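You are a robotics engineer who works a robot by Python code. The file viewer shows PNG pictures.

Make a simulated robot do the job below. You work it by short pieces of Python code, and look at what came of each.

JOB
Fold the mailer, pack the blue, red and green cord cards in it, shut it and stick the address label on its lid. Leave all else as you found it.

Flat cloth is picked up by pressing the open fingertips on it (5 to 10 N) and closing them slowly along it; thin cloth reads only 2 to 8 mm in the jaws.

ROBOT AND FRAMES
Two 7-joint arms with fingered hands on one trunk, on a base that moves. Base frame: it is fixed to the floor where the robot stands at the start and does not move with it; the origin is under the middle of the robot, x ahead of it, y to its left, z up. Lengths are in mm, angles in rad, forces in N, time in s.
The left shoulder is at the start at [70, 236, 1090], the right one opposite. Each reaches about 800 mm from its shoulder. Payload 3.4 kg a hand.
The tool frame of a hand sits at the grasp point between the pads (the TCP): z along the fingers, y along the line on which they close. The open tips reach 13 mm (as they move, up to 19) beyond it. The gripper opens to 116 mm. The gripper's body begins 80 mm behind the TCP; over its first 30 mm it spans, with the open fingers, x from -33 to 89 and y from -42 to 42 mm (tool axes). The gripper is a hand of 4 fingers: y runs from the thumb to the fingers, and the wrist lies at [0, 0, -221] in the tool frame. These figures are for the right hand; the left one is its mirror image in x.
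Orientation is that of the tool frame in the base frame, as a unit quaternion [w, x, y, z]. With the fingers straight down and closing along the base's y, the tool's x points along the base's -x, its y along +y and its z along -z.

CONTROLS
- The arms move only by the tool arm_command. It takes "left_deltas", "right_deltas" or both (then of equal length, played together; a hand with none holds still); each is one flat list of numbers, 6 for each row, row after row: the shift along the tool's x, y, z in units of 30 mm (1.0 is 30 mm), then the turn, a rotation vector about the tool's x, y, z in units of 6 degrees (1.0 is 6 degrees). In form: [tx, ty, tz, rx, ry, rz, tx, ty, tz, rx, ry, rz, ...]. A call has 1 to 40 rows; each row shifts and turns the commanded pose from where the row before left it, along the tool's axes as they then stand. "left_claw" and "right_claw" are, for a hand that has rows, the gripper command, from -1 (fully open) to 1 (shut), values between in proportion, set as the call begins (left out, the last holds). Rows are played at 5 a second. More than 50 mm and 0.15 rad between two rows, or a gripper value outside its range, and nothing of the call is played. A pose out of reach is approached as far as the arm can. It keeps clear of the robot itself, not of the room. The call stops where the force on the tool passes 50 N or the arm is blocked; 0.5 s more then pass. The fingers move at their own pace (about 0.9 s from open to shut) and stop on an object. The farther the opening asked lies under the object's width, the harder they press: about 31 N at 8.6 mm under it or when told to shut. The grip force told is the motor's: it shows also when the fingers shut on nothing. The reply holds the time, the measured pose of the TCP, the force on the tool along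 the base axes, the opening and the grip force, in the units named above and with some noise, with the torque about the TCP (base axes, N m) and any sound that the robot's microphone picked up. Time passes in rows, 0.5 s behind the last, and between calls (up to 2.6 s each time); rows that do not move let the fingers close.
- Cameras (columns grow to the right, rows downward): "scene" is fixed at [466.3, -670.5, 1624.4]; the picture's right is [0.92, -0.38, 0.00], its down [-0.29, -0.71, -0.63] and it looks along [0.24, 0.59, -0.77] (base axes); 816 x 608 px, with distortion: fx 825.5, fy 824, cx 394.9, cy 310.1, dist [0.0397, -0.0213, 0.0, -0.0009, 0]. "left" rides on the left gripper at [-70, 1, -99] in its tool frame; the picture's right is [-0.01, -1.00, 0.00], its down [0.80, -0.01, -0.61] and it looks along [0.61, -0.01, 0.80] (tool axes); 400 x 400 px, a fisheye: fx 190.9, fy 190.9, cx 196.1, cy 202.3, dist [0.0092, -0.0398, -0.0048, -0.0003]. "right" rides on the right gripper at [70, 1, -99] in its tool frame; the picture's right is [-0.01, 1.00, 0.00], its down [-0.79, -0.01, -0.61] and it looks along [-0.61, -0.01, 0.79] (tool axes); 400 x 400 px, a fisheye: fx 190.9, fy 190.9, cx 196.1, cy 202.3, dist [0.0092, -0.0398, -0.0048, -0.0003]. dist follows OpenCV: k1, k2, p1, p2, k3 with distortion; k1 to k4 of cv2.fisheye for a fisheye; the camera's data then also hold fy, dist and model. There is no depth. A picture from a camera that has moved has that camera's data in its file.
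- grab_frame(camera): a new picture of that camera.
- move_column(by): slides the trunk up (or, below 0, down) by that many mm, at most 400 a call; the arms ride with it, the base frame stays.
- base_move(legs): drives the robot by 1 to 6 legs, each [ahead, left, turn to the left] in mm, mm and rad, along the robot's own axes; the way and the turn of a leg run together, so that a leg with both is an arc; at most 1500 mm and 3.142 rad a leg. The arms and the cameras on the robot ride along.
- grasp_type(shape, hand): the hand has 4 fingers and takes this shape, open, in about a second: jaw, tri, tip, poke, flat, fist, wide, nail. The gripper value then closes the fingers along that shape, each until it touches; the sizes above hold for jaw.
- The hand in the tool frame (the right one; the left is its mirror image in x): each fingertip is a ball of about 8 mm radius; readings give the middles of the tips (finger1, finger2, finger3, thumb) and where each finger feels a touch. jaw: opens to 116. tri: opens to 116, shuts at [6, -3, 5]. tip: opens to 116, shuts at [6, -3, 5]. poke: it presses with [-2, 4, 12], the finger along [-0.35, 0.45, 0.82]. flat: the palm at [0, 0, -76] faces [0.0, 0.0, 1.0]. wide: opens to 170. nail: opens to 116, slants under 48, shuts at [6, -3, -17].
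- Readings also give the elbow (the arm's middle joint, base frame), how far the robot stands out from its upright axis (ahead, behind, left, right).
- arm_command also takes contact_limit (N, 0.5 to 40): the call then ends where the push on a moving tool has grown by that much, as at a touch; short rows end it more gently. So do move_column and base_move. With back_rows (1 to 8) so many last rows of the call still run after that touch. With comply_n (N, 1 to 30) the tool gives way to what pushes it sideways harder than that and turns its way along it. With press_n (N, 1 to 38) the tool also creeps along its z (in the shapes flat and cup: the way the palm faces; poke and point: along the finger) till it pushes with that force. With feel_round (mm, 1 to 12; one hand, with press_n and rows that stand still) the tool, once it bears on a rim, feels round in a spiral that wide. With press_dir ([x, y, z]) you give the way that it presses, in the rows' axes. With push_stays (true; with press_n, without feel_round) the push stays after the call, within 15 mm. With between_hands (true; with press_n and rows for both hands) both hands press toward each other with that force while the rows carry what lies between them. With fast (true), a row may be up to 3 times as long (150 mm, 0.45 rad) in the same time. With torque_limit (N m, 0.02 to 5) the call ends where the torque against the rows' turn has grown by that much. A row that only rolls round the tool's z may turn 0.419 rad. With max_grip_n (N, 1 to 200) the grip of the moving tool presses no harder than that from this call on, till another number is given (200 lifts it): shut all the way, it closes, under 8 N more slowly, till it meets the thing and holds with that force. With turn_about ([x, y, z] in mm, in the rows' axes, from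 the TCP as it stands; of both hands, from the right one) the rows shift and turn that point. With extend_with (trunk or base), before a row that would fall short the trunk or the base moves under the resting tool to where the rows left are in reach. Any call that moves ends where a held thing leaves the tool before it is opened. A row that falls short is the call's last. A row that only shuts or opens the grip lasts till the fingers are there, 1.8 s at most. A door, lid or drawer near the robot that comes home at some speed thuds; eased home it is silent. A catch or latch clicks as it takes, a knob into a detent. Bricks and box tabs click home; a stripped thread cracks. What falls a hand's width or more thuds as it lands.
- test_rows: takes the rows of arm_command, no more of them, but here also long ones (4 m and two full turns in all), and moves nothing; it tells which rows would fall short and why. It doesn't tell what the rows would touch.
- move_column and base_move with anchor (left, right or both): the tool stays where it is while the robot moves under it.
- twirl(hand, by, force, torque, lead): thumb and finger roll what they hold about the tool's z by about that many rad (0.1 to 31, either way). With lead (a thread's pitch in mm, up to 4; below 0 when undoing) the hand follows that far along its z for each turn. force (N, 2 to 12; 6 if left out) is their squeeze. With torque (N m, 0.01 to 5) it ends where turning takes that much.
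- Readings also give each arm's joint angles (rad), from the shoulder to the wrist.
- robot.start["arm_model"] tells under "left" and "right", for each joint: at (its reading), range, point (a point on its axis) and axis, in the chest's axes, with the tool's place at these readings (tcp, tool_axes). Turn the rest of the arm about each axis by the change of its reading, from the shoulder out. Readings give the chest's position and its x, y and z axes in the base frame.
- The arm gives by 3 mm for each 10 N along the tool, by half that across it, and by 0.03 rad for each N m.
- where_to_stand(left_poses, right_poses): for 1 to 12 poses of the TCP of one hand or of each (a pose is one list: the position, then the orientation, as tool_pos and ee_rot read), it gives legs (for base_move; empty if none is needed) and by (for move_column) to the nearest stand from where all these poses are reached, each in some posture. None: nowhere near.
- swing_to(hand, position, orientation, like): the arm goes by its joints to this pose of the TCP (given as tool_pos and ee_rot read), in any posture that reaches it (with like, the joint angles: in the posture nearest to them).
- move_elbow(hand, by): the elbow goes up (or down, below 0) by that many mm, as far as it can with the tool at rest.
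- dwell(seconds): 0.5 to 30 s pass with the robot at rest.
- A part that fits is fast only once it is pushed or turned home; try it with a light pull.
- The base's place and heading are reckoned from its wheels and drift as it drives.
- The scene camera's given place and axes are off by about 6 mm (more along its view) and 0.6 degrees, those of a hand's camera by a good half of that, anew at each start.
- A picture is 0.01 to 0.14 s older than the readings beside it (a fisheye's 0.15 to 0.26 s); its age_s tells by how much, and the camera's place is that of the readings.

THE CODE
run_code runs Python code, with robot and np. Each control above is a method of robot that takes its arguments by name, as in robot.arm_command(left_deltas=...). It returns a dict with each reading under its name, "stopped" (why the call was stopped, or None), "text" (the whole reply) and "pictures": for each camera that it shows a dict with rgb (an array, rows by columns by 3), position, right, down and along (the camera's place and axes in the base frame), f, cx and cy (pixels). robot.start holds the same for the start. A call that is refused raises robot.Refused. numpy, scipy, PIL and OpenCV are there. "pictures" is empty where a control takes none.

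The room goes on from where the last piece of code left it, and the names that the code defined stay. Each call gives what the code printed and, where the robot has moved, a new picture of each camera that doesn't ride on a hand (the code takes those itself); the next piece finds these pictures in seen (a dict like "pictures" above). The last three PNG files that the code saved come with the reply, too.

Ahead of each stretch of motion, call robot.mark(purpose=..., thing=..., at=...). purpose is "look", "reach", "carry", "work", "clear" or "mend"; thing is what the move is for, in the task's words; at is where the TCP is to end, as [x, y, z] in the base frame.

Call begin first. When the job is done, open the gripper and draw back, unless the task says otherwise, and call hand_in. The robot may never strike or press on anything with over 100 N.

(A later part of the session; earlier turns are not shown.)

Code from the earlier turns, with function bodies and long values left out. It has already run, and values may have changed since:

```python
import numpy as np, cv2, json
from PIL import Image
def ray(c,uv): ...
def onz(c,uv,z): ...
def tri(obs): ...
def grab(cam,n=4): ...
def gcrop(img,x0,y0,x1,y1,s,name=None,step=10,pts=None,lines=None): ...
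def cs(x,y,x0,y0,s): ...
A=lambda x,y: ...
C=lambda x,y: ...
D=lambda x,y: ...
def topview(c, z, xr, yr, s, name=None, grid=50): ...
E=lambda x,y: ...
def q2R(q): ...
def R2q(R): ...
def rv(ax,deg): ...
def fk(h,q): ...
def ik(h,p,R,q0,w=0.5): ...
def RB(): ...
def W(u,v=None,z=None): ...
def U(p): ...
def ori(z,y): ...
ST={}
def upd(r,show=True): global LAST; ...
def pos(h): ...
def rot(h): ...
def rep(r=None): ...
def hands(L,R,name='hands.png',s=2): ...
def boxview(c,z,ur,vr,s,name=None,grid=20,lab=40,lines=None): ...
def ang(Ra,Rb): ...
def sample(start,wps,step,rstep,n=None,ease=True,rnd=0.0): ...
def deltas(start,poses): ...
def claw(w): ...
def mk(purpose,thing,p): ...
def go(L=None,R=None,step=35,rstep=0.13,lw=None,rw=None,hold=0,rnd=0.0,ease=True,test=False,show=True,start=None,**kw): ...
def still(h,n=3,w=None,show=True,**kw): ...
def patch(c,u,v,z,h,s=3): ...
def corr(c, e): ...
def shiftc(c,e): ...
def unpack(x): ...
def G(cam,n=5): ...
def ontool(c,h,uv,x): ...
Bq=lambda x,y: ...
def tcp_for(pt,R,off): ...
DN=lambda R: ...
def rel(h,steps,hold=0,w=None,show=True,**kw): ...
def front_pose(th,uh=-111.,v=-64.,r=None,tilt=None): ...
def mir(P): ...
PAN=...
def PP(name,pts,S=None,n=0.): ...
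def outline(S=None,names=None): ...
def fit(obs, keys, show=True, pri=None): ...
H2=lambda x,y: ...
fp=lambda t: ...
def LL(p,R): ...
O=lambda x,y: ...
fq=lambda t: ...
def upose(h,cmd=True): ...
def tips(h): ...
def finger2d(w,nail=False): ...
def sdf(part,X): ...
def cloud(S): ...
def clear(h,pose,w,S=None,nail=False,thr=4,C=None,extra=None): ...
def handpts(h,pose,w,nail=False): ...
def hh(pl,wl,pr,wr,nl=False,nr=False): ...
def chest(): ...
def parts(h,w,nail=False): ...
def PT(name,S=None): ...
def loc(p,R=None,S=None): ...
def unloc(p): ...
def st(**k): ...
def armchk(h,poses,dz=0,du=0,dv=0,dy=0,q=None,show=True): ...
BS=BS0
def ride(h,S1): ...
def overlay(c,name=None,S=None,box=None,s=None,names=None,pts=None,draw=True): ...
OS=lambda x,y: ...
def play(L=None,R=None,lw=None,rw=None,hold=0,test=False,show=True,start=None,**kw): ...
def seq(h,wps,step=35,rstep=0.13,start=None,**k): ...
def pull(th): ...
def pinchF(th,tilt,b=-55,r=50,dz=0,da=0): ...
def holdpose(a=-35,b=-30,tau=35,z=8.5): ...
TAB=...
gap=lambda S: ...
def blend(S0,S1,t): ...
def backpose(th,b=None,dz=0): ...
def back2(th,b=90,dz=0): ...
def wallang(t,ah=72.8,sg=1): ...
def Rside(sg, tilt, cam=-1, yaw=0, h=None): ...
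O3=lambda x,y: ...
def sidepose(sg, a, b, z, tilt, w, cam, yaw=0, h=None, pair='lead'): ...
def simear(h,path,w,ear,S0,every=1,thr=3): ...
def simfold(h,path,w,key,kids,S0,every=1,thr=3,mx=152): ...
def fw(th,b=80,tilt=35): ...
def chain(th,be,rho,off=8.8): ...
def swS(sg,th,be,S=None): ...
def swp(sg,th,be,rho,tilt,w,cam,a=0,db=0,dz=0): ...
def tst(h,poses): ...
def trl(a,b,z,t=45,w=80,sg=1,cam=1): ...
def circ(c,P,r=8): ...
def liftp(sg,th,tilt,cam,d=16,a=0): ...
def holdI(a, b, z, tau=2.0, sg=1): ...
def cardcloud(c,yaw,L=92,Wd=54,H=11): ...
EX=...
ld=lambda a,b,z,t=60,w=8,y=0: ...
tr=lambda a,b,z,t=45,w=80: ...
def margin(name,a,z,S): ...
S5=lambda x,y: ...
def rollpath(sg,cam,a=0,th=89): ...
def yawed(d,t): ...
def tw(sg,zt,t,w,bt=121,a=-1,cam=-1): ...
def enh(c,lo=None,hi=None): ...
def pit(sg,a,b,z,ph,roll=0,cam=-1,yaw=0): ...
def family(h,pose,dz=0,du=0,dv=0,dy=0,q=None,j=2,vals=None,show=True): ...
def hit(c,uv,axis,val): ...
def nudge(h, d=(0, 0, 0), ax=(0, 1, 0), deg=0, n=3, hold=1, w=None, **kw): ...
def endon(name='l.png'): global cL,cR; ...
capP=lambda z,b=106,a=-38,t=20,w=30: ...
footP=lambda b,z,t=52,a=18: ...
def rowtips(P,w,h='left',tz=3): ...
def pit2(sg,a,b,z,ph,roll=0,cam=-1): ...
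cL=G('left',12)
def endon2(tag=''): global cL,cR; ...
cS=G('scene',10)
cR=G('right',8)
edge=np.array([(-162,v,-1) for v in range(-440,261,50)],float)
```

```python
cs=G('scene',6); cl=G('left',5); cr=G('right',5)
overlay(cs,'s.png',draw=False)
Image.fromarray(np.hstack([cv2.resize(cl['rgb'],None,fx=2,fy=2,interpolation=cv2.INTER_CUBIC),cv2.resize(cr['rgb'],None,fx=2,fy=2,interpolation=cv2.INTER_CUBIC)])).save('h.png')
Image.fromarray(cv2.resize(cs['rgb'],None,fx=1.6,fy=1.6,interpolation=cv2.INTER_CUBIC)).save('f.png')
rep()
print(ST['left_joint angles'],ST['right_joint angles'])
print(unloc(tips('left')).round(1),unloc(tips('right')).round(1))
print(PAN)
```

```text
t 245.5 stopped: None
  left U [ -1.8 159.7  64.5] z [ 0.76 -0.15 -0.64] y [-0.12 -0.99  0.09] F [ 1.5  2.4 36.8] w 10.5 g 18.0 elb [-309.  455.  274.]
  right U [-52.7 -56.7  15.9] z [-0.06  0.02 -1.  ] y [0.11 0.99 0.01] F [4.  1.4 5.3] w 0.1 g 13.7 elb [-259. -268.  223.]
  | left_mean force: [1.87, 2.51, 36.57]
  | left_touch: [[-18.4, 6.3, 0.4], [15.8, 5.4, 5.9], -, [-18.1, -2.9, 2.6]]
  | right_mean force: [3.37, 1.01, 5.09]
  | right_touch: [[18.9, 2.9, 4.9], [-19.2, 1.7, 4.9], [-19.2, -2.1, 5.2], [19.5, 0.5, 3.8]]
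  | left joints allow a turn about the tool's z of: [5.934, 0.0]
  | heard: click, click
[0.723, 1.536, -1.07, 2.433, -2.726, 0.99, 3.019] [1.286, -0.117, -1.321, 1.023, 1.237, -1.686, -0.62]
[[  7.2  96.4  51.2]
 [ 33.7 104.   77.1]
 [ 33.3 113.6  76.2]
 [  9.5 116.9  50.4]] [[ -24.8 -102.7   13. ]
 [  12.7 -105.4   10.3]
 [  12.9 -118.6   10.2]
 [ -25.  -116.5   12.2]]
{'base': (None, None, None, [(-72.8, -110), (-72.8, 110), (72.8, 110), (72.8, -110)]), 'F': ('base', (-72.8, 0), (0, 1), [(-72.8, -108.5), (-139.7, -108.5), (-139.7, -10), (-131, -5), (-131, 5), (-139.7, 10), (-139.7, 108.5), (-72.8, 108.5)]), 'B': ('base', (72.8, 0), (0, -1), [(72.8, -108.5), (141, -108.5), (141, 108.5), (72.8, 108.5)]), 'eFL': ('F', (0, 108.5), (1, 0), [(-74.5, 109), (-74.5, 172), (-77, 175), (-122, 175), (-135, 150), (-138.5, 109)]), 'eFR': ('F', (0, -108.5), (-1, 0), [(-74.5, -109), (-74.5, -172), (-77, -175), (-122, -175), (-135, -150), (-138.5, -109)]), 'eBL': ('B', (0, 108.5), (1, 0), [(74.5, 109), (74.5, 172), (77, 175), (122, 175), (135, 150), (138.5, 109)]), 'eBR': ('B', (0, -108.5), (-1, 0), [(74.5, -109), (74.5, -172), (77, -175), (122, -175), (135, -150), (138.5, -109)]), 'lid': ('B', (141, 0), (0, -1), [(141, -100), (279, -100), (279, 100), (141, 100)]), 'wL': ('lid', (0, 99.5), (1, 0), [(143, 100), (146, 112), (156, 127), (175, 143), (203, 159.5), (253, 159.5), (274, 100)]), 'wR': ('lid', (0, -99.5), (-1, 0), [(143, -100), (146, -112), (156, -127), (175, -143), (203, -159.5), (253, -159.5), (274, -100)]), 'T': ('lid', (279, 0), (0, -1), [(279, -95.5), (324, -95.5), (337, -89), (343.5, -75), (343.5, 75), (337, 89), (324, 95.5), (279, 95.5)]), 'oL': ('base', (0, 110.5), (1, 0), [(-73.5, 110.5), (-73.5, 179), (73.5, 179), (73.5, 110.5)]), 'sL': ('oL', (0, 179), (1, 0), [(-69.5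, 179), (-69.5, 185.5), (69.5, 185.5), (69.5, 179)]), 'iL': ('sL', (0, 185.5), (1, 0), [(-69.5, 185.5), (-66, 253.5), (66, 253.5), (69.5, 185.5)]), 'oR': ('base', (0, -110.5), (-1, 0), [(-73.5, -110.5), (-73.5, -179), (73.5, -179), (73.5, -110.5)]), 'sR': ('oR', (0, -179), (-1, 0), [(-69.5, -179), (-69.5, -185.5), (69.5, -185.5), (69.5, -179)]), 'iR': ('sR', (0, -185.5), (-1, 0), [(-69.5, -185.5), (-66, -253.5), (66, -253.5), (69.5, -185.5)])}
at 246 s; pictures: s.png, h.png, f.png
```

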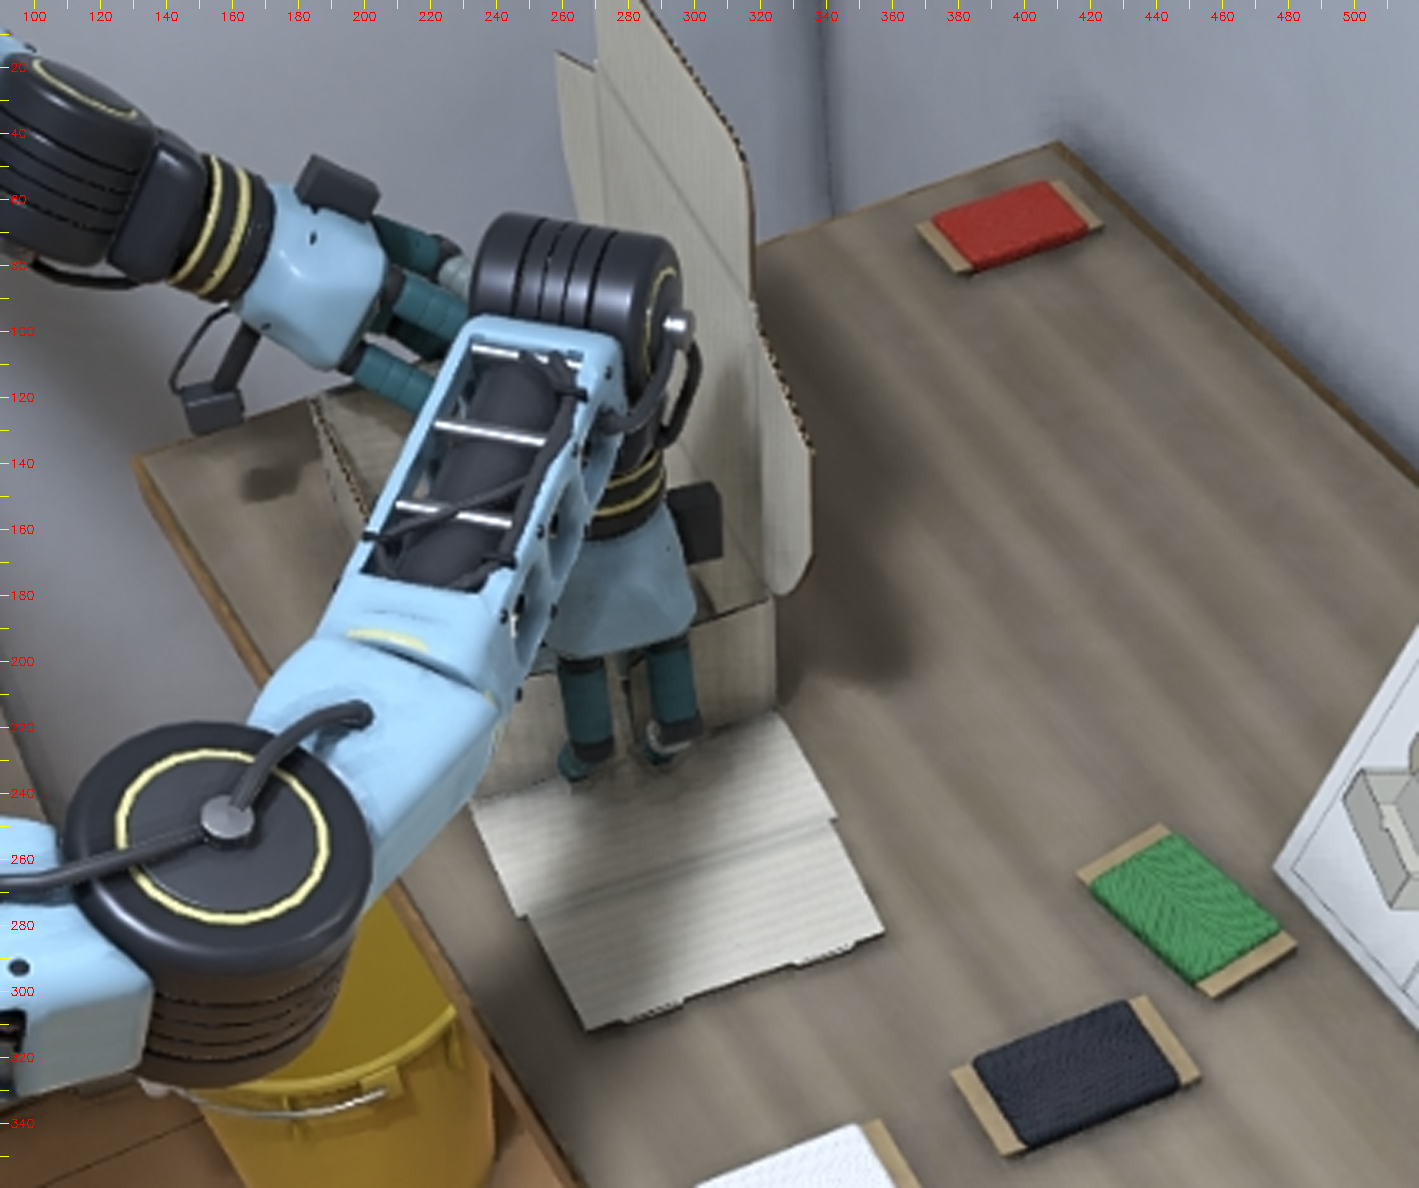

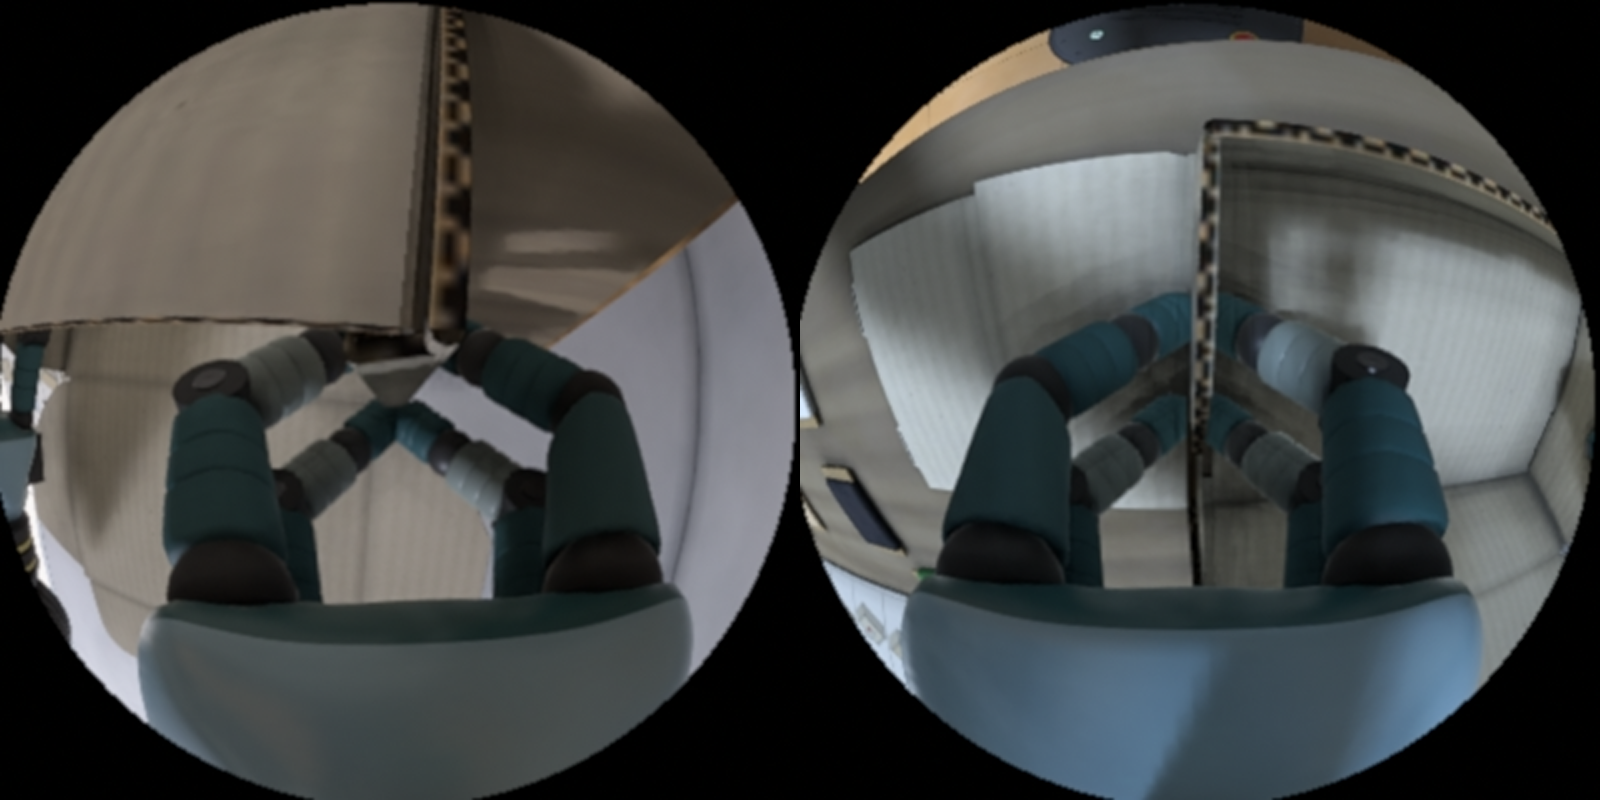

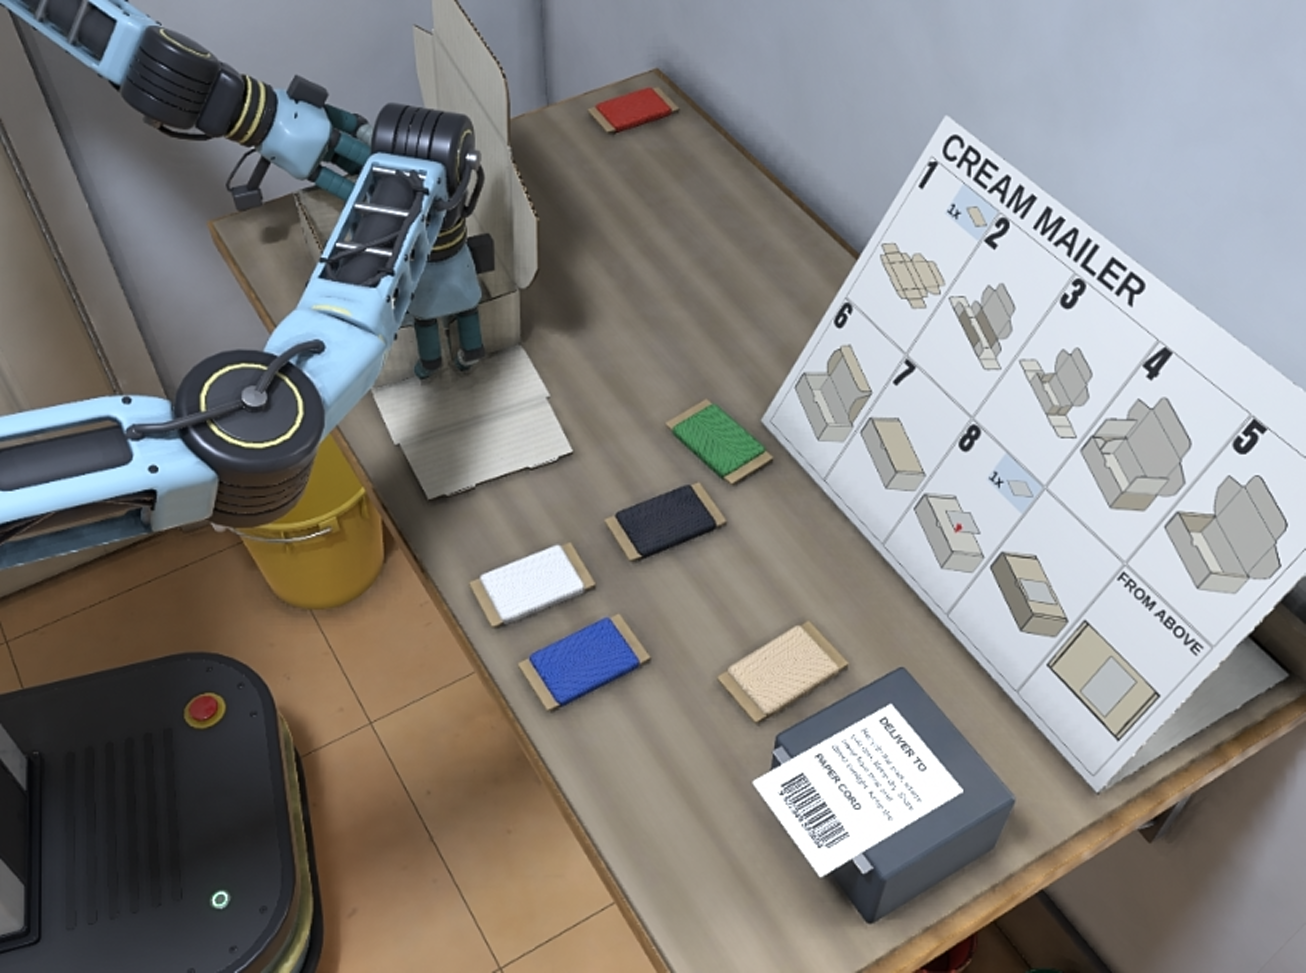

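```python
def turned(dy,du=0,dv=0,piv=(8,107)):
    P=loc((piv[0],piv[1],0))[0]; c=P+rv((0,0,1),dy)@(np.array([BS['u'],BS['v'],0])-P)
    return st(u=c[0]+du,v=c[1]+dv,yaw=BS['yaw']+dy)
for dy,du,dv in[(-18,0,0),(-14,-25,0),(-10,-48,0),(-18,0,-30),(-14,-25,-30)]:
    S1=turned(dy,du,dv); print(dy,du,dv,'centre',round(S1['u']),round(S1['v']),'lift row',loc((-11,-256,0),S=S1)[0].round(),'FR corner',loc((-73,-110,0),S=S1)[0].round(),'end corners',loc((66,-256,0),S=S1)[0].round(),loc((-66,-256,0),S=S1)[0].round())
    PL=[ride('left',turned(dy*t,du*t,dv*t)) for t in(.25,.5,.75,1)]; PR=[ride('right',turned(dy*t,du*t,dv*t)) for t in(.25,.5,.75,1)]
    print('  L',tst('left',PL)); print('  R',tst('right',PR))
    q=armchk('left',PL,show=False); armchk('left',PL[-1:],q=q); q=armchk('right',PR,show=False); armchk('right',PR[-1:],q=q)
```

```text
-18 0 0 centre -65 65 lift row [-182. -163.    0.] FR corner [-177.   -5.    0.] end corners [-112. -195.    0.] [-232. -140.    0.]
  L every row is in reach
  R every row is in reach
  e 0.0 [ 0.7   1.67 -1.06  2.35 -2.49  0.57  2.64] elb [-333.  464.  301.] wr [-151.  239.  206.]
  e 0.0 [ 1.18 -0.01 -1.31  1.4   1.21 -1.74 -0.07] elb [-274. -292.  196.] wr [-106.  -41.  237.]
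-14 -25 0 centre -83 61 lift row [-184. -174.    0.] FR corner [-191.  -16.    0.] end corners [-112. -202.    0.] [-236. -155.    0.]
  L every row is in reach
  R every row is in reach
  e 0.0 [ 0.69  1.72 -1.1   2.47 -2.66  0.65  2.85] elb [-342.  466.  311.] wr [-181.  229.  206.]
  e 0.0 [ 1.18  0.03 -1.32  1.47  1.21 -1.75 -0.1 ] elb [-277. -303.  193.] wr [-116.  -47.  237.]
-10 -48 0 centre -100 58 lift row [-184. -184.    0.] FR corner [-201.  -26.    0.] end corners [-110. -206.    0.] [-236. -168.    0.]
  L left hand would fall short: row 3, 4 (row 3: joint 4, 7 at its end (1 is at the shoulder); short by 11.0 mm and 0.035 rad; the last pose is in reach with the trunk moved by 50.0 mm; with extend_with the robot looks for a place fro
  R every row is in reach
  e 12.6 [ 0.49  1.76 -0.92  2.51 -2.74  0.69  3.  ] elb [-341.  464.  324.] wr [-195.  225.  204.]
  e 0.0 [ 1.17  0.07 -1.32  1.53  1.22 -1.76 -0.15] elb [-279. -311.  192.] wr [-125.  -52.  237.]
-18 0 -30 centre -65 35 lift row [-182. -193.    0.] FR corner [-177.  -35.    0.] end corners [-112. -225.    0.] [-232. -170.    0.]
  L every row is in reach
  R every row is in reach
  e 0.0 [ 0.74  1.55 -1.07  2.36 -2.53  0.7   2.66] elb [-313.  457.  278.] wr [-151.  209.  206.]
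  e 0.0 [ 1.17  0.09 -1.3   1.48  1.22 -1.75 -0.09] elb [-280. -318.  194.] wr [-106.  -71.  237.]
-14 -25 -30 centre -83 31 lift row [-184. -204.    0.] FR corner [-191.  -46.    0.] end corners [-112. -232.    0.] [-236. -185.    0.]
  L every row is in reach
  R every row is in reach
  e 0.0 [ 0.71  1.59 -1.08  2.47 -2.67  0.79  2.85] elb [-320.  460.  284.] wr [-181.  199.  206.]
  e 0.0 [ 1.17  0.13 -1.3   1.55  1.23 -1.76 -0.13] elb [-284. -328.  192.] wr [-116.  -77.  237.]
at 246 s; pictures: scene
```

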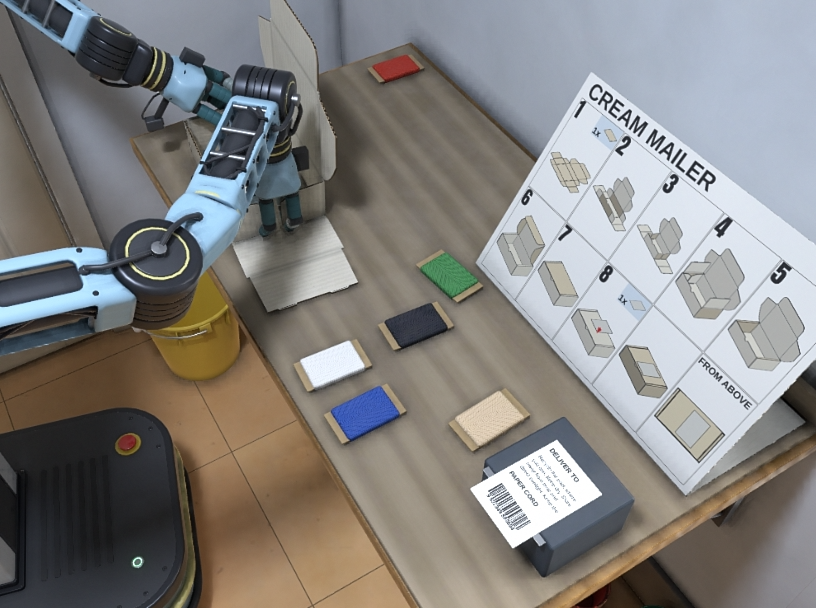

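```python
BS0=dict(BS); S1=turned(-18.5); BS.update(S1)
print(TAB.min(0),TAB.max(0),len(TAB), EX.keys())
sg=-1
path=[('pre',sidepose(-1,-30,-275,10,36,116,-1),116,st()),('under0',sidepose(-1,-30,-267,-20,36,116,-1),116,st()),('under',sidepose(-1,-30,-256,-20,36,116,-1),116,st())]
for th,t in[(0,36),(10,38),(20,40),(30,42),(40,42)]: path.append((f'lift{th}',liftp(-1,th,t,-1,a=-30),116,st(oR=th)))
for th,be,rho,t in[(52,36,53,29),(75,38,53,29),(89,45,53,29),(89,65,53,29),(89,85,53,22)]: path.append((f'sw{th},{be}',swp(-1,th,be,rho,t,58,-1),58,swS(-1,th,be)))
path+=[('tw1',tw(-1,40,11,58,121.3),58,swS(-1,90,115)),('tw2',tw(-1,33,5,36,120.5),36,swS(-1,90,145)),('latch0',pit2(-1,21,108.5,71.5,49,5),30,swS(-1,90,150)),('latch1',pit2(-1,19,109.5,64.5,49,5),10,swS(-1,90,180))]
q=None
PL=ride('left',S1) if False else None
for n,P,w,S in path:
    print(n,unloc(P[0]).round(),clear('right',P,w,S,extra=EX,thr=3)[:4]); q=armchk('right',[P],q=q)
BS.update(BS0)
```

```text
[-162. -714.  -40.] [366. 283.  -1.] 22380 dict_keys(['green', 'black', 'white', 'blue'])
pre [ -30. -331.  -25.] []
  e 0.0 [ 0.9   1.31 -1.39  2.3   1.43 -0.77 -0.51] elb [-517. -525.  236.] wr [-289. -340.  154.]
under0 [ -30. -323.  -55.] []
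  e 0.0 [ 0.86  1.24 -1.43  2.24  1.35 -0.72 -0.5 ] elb [-506. -521.  220.] wr [-286. -332.  124.]
under [ -30. -312.  -55.] []
  e 0.0 [ 0.86  1.21 -1.43  2.23  1.32 -0.73 -0.46] elb [-497. -518.  214.] wr [-281. -322.  124.]
lift0 [ -30. -304.  -52.] [(-1.3, 'iR', 'f1m'), (-1.3, 'iR', 'f2m'), (-0.3, 'iR', 'f1d'), (-0.3, 'iR', 'f2d')]
  e 0.0 [ 0.87  1.18 -1.43  2.23  1.29 -0.75 -0.42] elb [-491. -516.  211.] wr [-278. -315.  127.]
lift10 [ -30. -300.  -29.] [(-1.2, 'iR', 'f1m'), (-1.2, 'iR', 'f2m'), (-0.2, 'iR', 'f1d'), (-0.2, 'iR', 'f2d')]
  e 0.0 [ 0.89  1.21 -1.4   2.27  1.35 -0.75 -0.43] elb [-495. -519.  218.] wr [-279. -317.  145.]
lift20 [ -30. -292.   -7.] [(-1.1, 'iR', 'f1m'), (-1.1, 'iR', 'f2m'), (-0.1, 'iR', 'f1d'), (-0.1, 'iR', 'f2d')]
  e 0.0 [ 0.92  1.22 -1.37  2.3   1.4  -0.75 -0.42] elb [-495. -520.  223.] wr [-278. -315.  163.]
lift30 [ -30. -279.   14.] [(-1.0, 'iR', 'f1m'), (-1.0, 'iR', 'f2m'), (-0.1, 'iR', 'f1d'), (-0.1, 'iR', 'f2d')]
  e 0.0 [ 0.94  1.2  -1.35  2.32  1.43 -0.76 -0.39] elb [-490. -520.  224.] wr [-275. -309.  179.]
lift40 [ -30. -265.   35.] [(-0.9, 'iR', 'f1m'), (-0.9, 'iR', 'f2m'), (-0.6, 'iR', 'f1d'), (-0.5, 'iR', 'f2d')]
  e 0.0 [ 0.99  1.16 -1.32  2.34  1.42 -0.81 -0.31] elb [-477. -518.  224.] wr [-269. -296.  199.]
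sw52,36 [   0. -200.   99.] [(-0.0, 'iR', 'f2d'), (0.1, 'iR', 'f1d'), (1.7, 'iR', 'f1m'), (1.7, 'iR', 'f2m')]
  e 0.0 [ 1.32  0.73 -1.32  2.11  1.48 -1.23 -0.04] elb [-359. -467.  245.] wr [-197. -213.  293.]
sw75,38 [   0. -150.  111.] [(-0.0, 'iR', 'f2d'), (0.1, 'iR', 'f1d')]
  e 0.0 [ 1.37  0.54 -1.33  1.98  1.46 -1.26  0.03] elb [-320. -430.  250.] wr [-175. -168.  305.]
sw89,45 [  -0. -114.  105.] [(-0.0, 'iR', 'f2d'), (0.1, 'iR', 'f1d')]
  e 0.0 [ 1.38  0.41 -1.36  1.87  1.42 -1.24  0.05] elb [-300. -401.  249.] wr [-160. -135.  299.]
sw89,65 [  0. -99.  92.] [(-0.0, 'iR', 'f2d'), (0.1, 'iR', 'f1d')]
  e 0.0 [ 1.37  0.36 -1.39  1.82  1.39 -1.22  0.05] elb [-294. -389.  243.] wr [-154. -122.  285.]
sw89,85 [  0. -92.  78.] [(-0.0, 'iR', 'f2d'), (0.1, 'iR', 'f1d')]
  e 0.0 [ 1.4   0.25 -1.43  1.71  1.4  -1.31  0.06] elb [-279. -362.  251.] wr [-140.  -93.  284.]
tw1 [ -1. -86.  52.] [(-1.1, 'iR', 'f2d'), (-1.0, 'iR', 'f1d'), (1.9, 'oR', 'f3d'), (2.0, 'eBR', 'f3d')]
  e 0.0 [ 1.43  0.08 -1.5   1.52  1.43 -1.43  0.05] elb [-264. -319.  257.] wr [-121.  -50.  269.]
tw2 [ -1. -95.  40.] [(1.1, 'oR', 'f3d'), (1.2, 'eBR', 'f3d'), (1.2, 'oR', 'thd'), (1.4, 'iR', 'f2d')]
  e 0.0 [ 1.44  0.03 -1.53  1.46  1.44 -1.5   0.04] elb [-261. -306.  259.] wr [-115.  -38.  261.]
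latch0 [  21. -108.   71.] [(1.7, 'iR', 'f1d')]
  e 0.0 [ 1.6  -0.08 -1.82  1.83  0.78 -1.72  0.6 ] elb [-255. -277.  294.] wr [-250.   18.  216.]
latch1 [  19. -109.   64.] [(0.1, 'iR', 'f1d'), (1.3, 'eBR', 'thd'), (1.6, 'iR', 'f2d'), (1.6, 'oR', 'thd')]
  e 0.0 [ 1.59 -0.08 -1.84  1.83  0.77 -1.72  0.62] elb [-255. -276.  291.] wr [-252.   18.  209.]
at 246 s; pictures: none, as the robot has not moved
```

```python
DY=-18.5; S1=turned(DY)
sl,sr=upose('left',False),upose('right',False)
dl=np.array([-2.4,.9,9.0]); dr=np.array([0.5,0,1.0])
ts=[0,0,.06,.18,.33,.5,.67,.82,.94,1]; us=[.5,1]+[1]*8
PL=[];PR=[]
for t,k in zip(ts,us):
    S=turned(DY*t); a=ride('left',S); b=ride('right',S); Q=rv((0,0,1),DY*t)
    PL.append((a[0]+Q@dl*k,a[1])); PR.append((b[0]+Q@dr*k,b[1]))
mk('carry','mailer (turn it so the right side panel overhangs the edge)',PR[-1][0])
play(L=PL,R=PR,hold=2,start={'left':sl,'right':sr})
BS.update(S1)
print(unloc(tips('left')).round(1),unloc(tips('right')).round(1))
cs=G('scene',6); overlay(cs,'s.png')
cl=G('left',4); cr=G('right',4)
Image.fromarray(np.hstack([cv2.resize(c['rgb'],None,fx=2,fy=2,interpolation=cv2.INTER_CUBIC) for c in(cl,cr)])).save('h.png')
```

```text
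t 248.1 stopped: None
  left U [ -3.7 158.8  65.9] z [ 0.66 -0.38 -0.65] y [-0.43 -0.9   0.1 ] F [-2.2  2.  14.5] w 9.6 g 17.8 elb [-333.  464.  313.]
  right U [-118.9  -32.8   17.5] z [-0.05  0.02 -1.  ] y [ 0.42  0.91 -0.  ] F [2.7 0.5 3.1] w 0.1 g 13.5 elb [-273. -292.  196.]
  | left_mean force: [-1.71, 1.82, 15.31]
  | left_touch: [[-18.0, 6.8, 0.6], -, -, [-18.6, -3.3, 1.9]]
  | right_mean force: [2.41, 0.4, 2.85]
  | right_touch: [[19.4, 2.7, 4.0], [-19.4, 2.1, 4.0], [-18.7, -2.0, 4.0], [18.8, 0.7, 3.8]]
  | left joints allow a turn about the tool's z of: [6.283, -0.349]
  | right joints allow a turn about the tool's z of: [3.142, -2.967]
[[  4.4  98.   52.9]
 [ 31.3 105.9  78.4]
 [ 30.8 115.5  77.3]
 [  6.2 117.8  50.2]] [[ -24.8 -102.6   14.4]
 [  12.7 -105.2   11.9]
 [  12.9 -118.4   12. ]
 [ -25.  -116.4   13.8]]
at 248 s; pictures: scene, s.png, h.png
```

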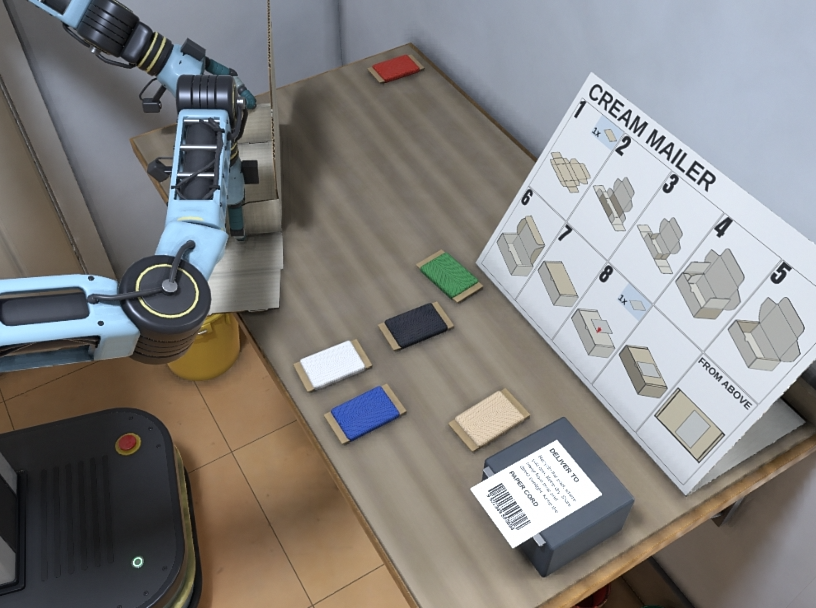

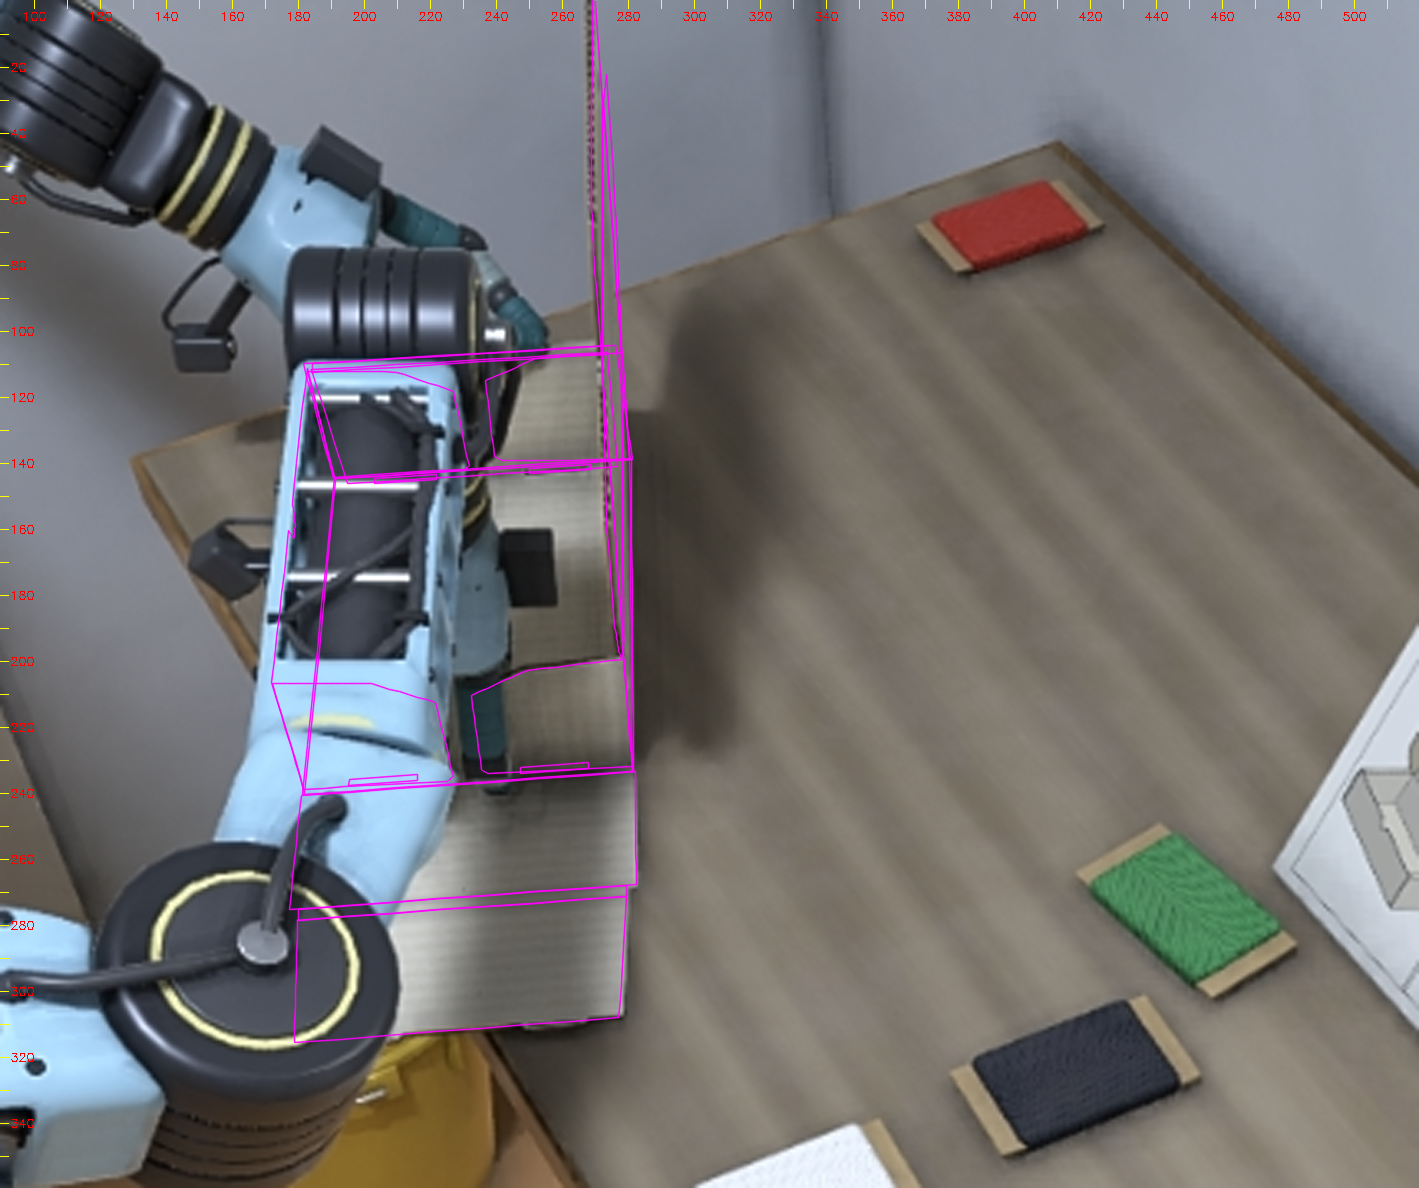

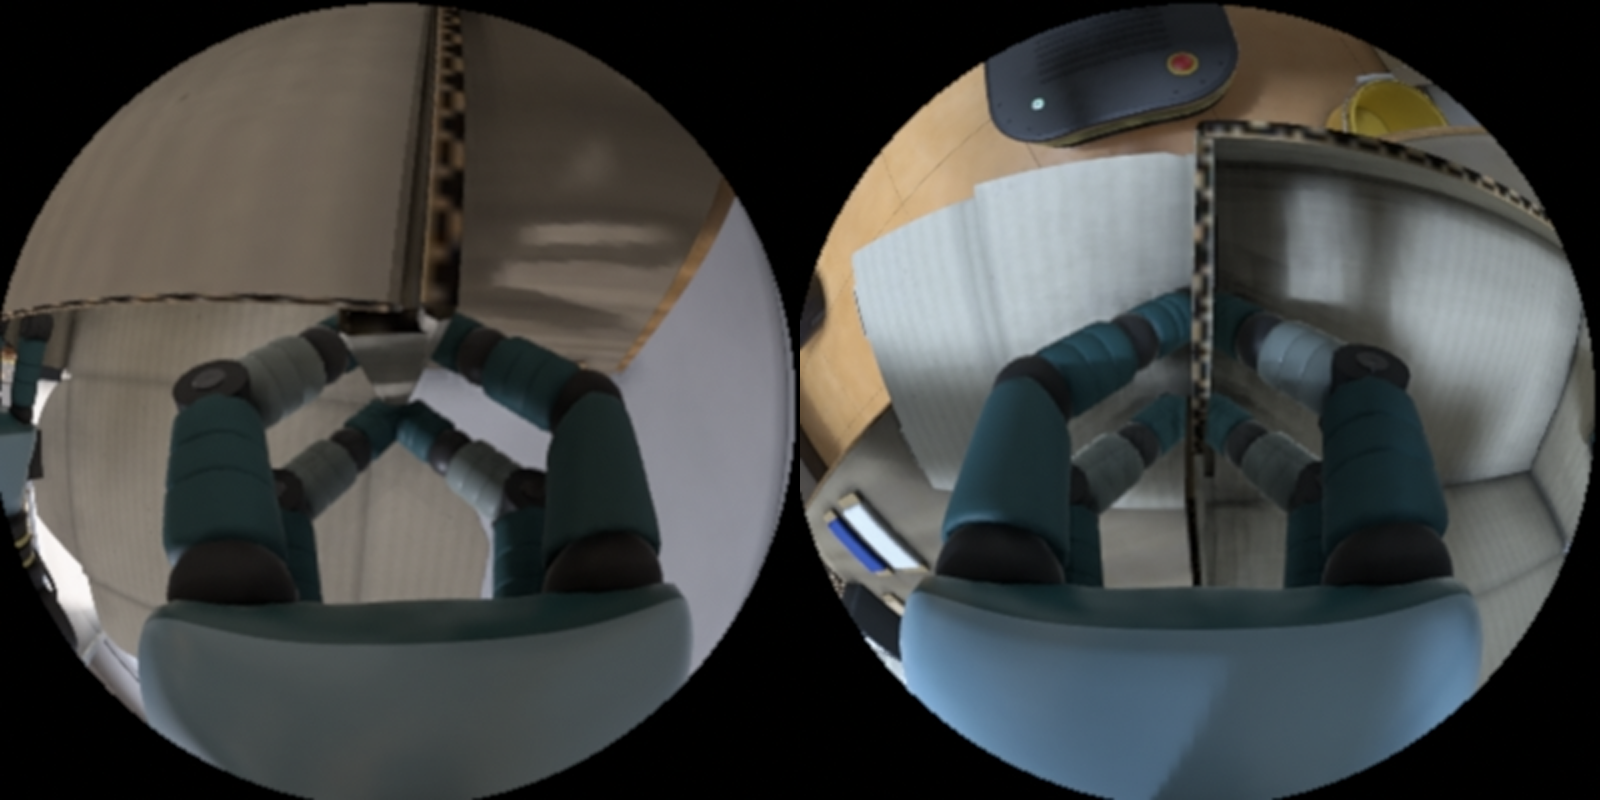

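```python
sl,sr=upose('left',False),upose('right',False)
PL=[(sl[0]+np.array([0.9,-.4,-3.2])*t,sl[1]) for t in(.5,1,1,1)]
PR=[(sr[0]+np.array([0,0,6.])*t,sr[1]) for t in(0,0,.5,1)]
mk('clear','mailer ears (right)',PR[-1][0])
play(L=PL,R=PR,rw=70,hold=0,start={'left':sl,'right':sr})
cs=G('scene',6); overlay(cs,'s.png',box=(140,140,340,330),s=6)
cr=G('right',5); overlay(cr,'h.png')
```

```text
t 249.8 stopped: None
  left U [ -3.9 158.3  65.6] z [ 0.66 -0.39 -0.65] y [-0.43 -0.9   0.1 ] F [-0.5  3.1 22.4] w 9.6 g 17.6 elb [-332.  462.  313.]
  right U [-116.8  -32.8   21.6] z [-0.06  0.03 -1.  ] y [0.42 0.91 0.  ] F [0.7 0.1 0.8] w 69.2 g 0.0 elb [-270. -289.  200.]
  | left_touch: [[-17.7, 7.4, 0.7], -, -, [-18.0, -3.4, 2.2]]
  | left joints allow a turn about the tool's z of: [6.283, -0.349]
  | right joints allow a turn about the tool's z of: [3.142, -2.967]
at 250 s; pictures: scene, s.png, h.png
```

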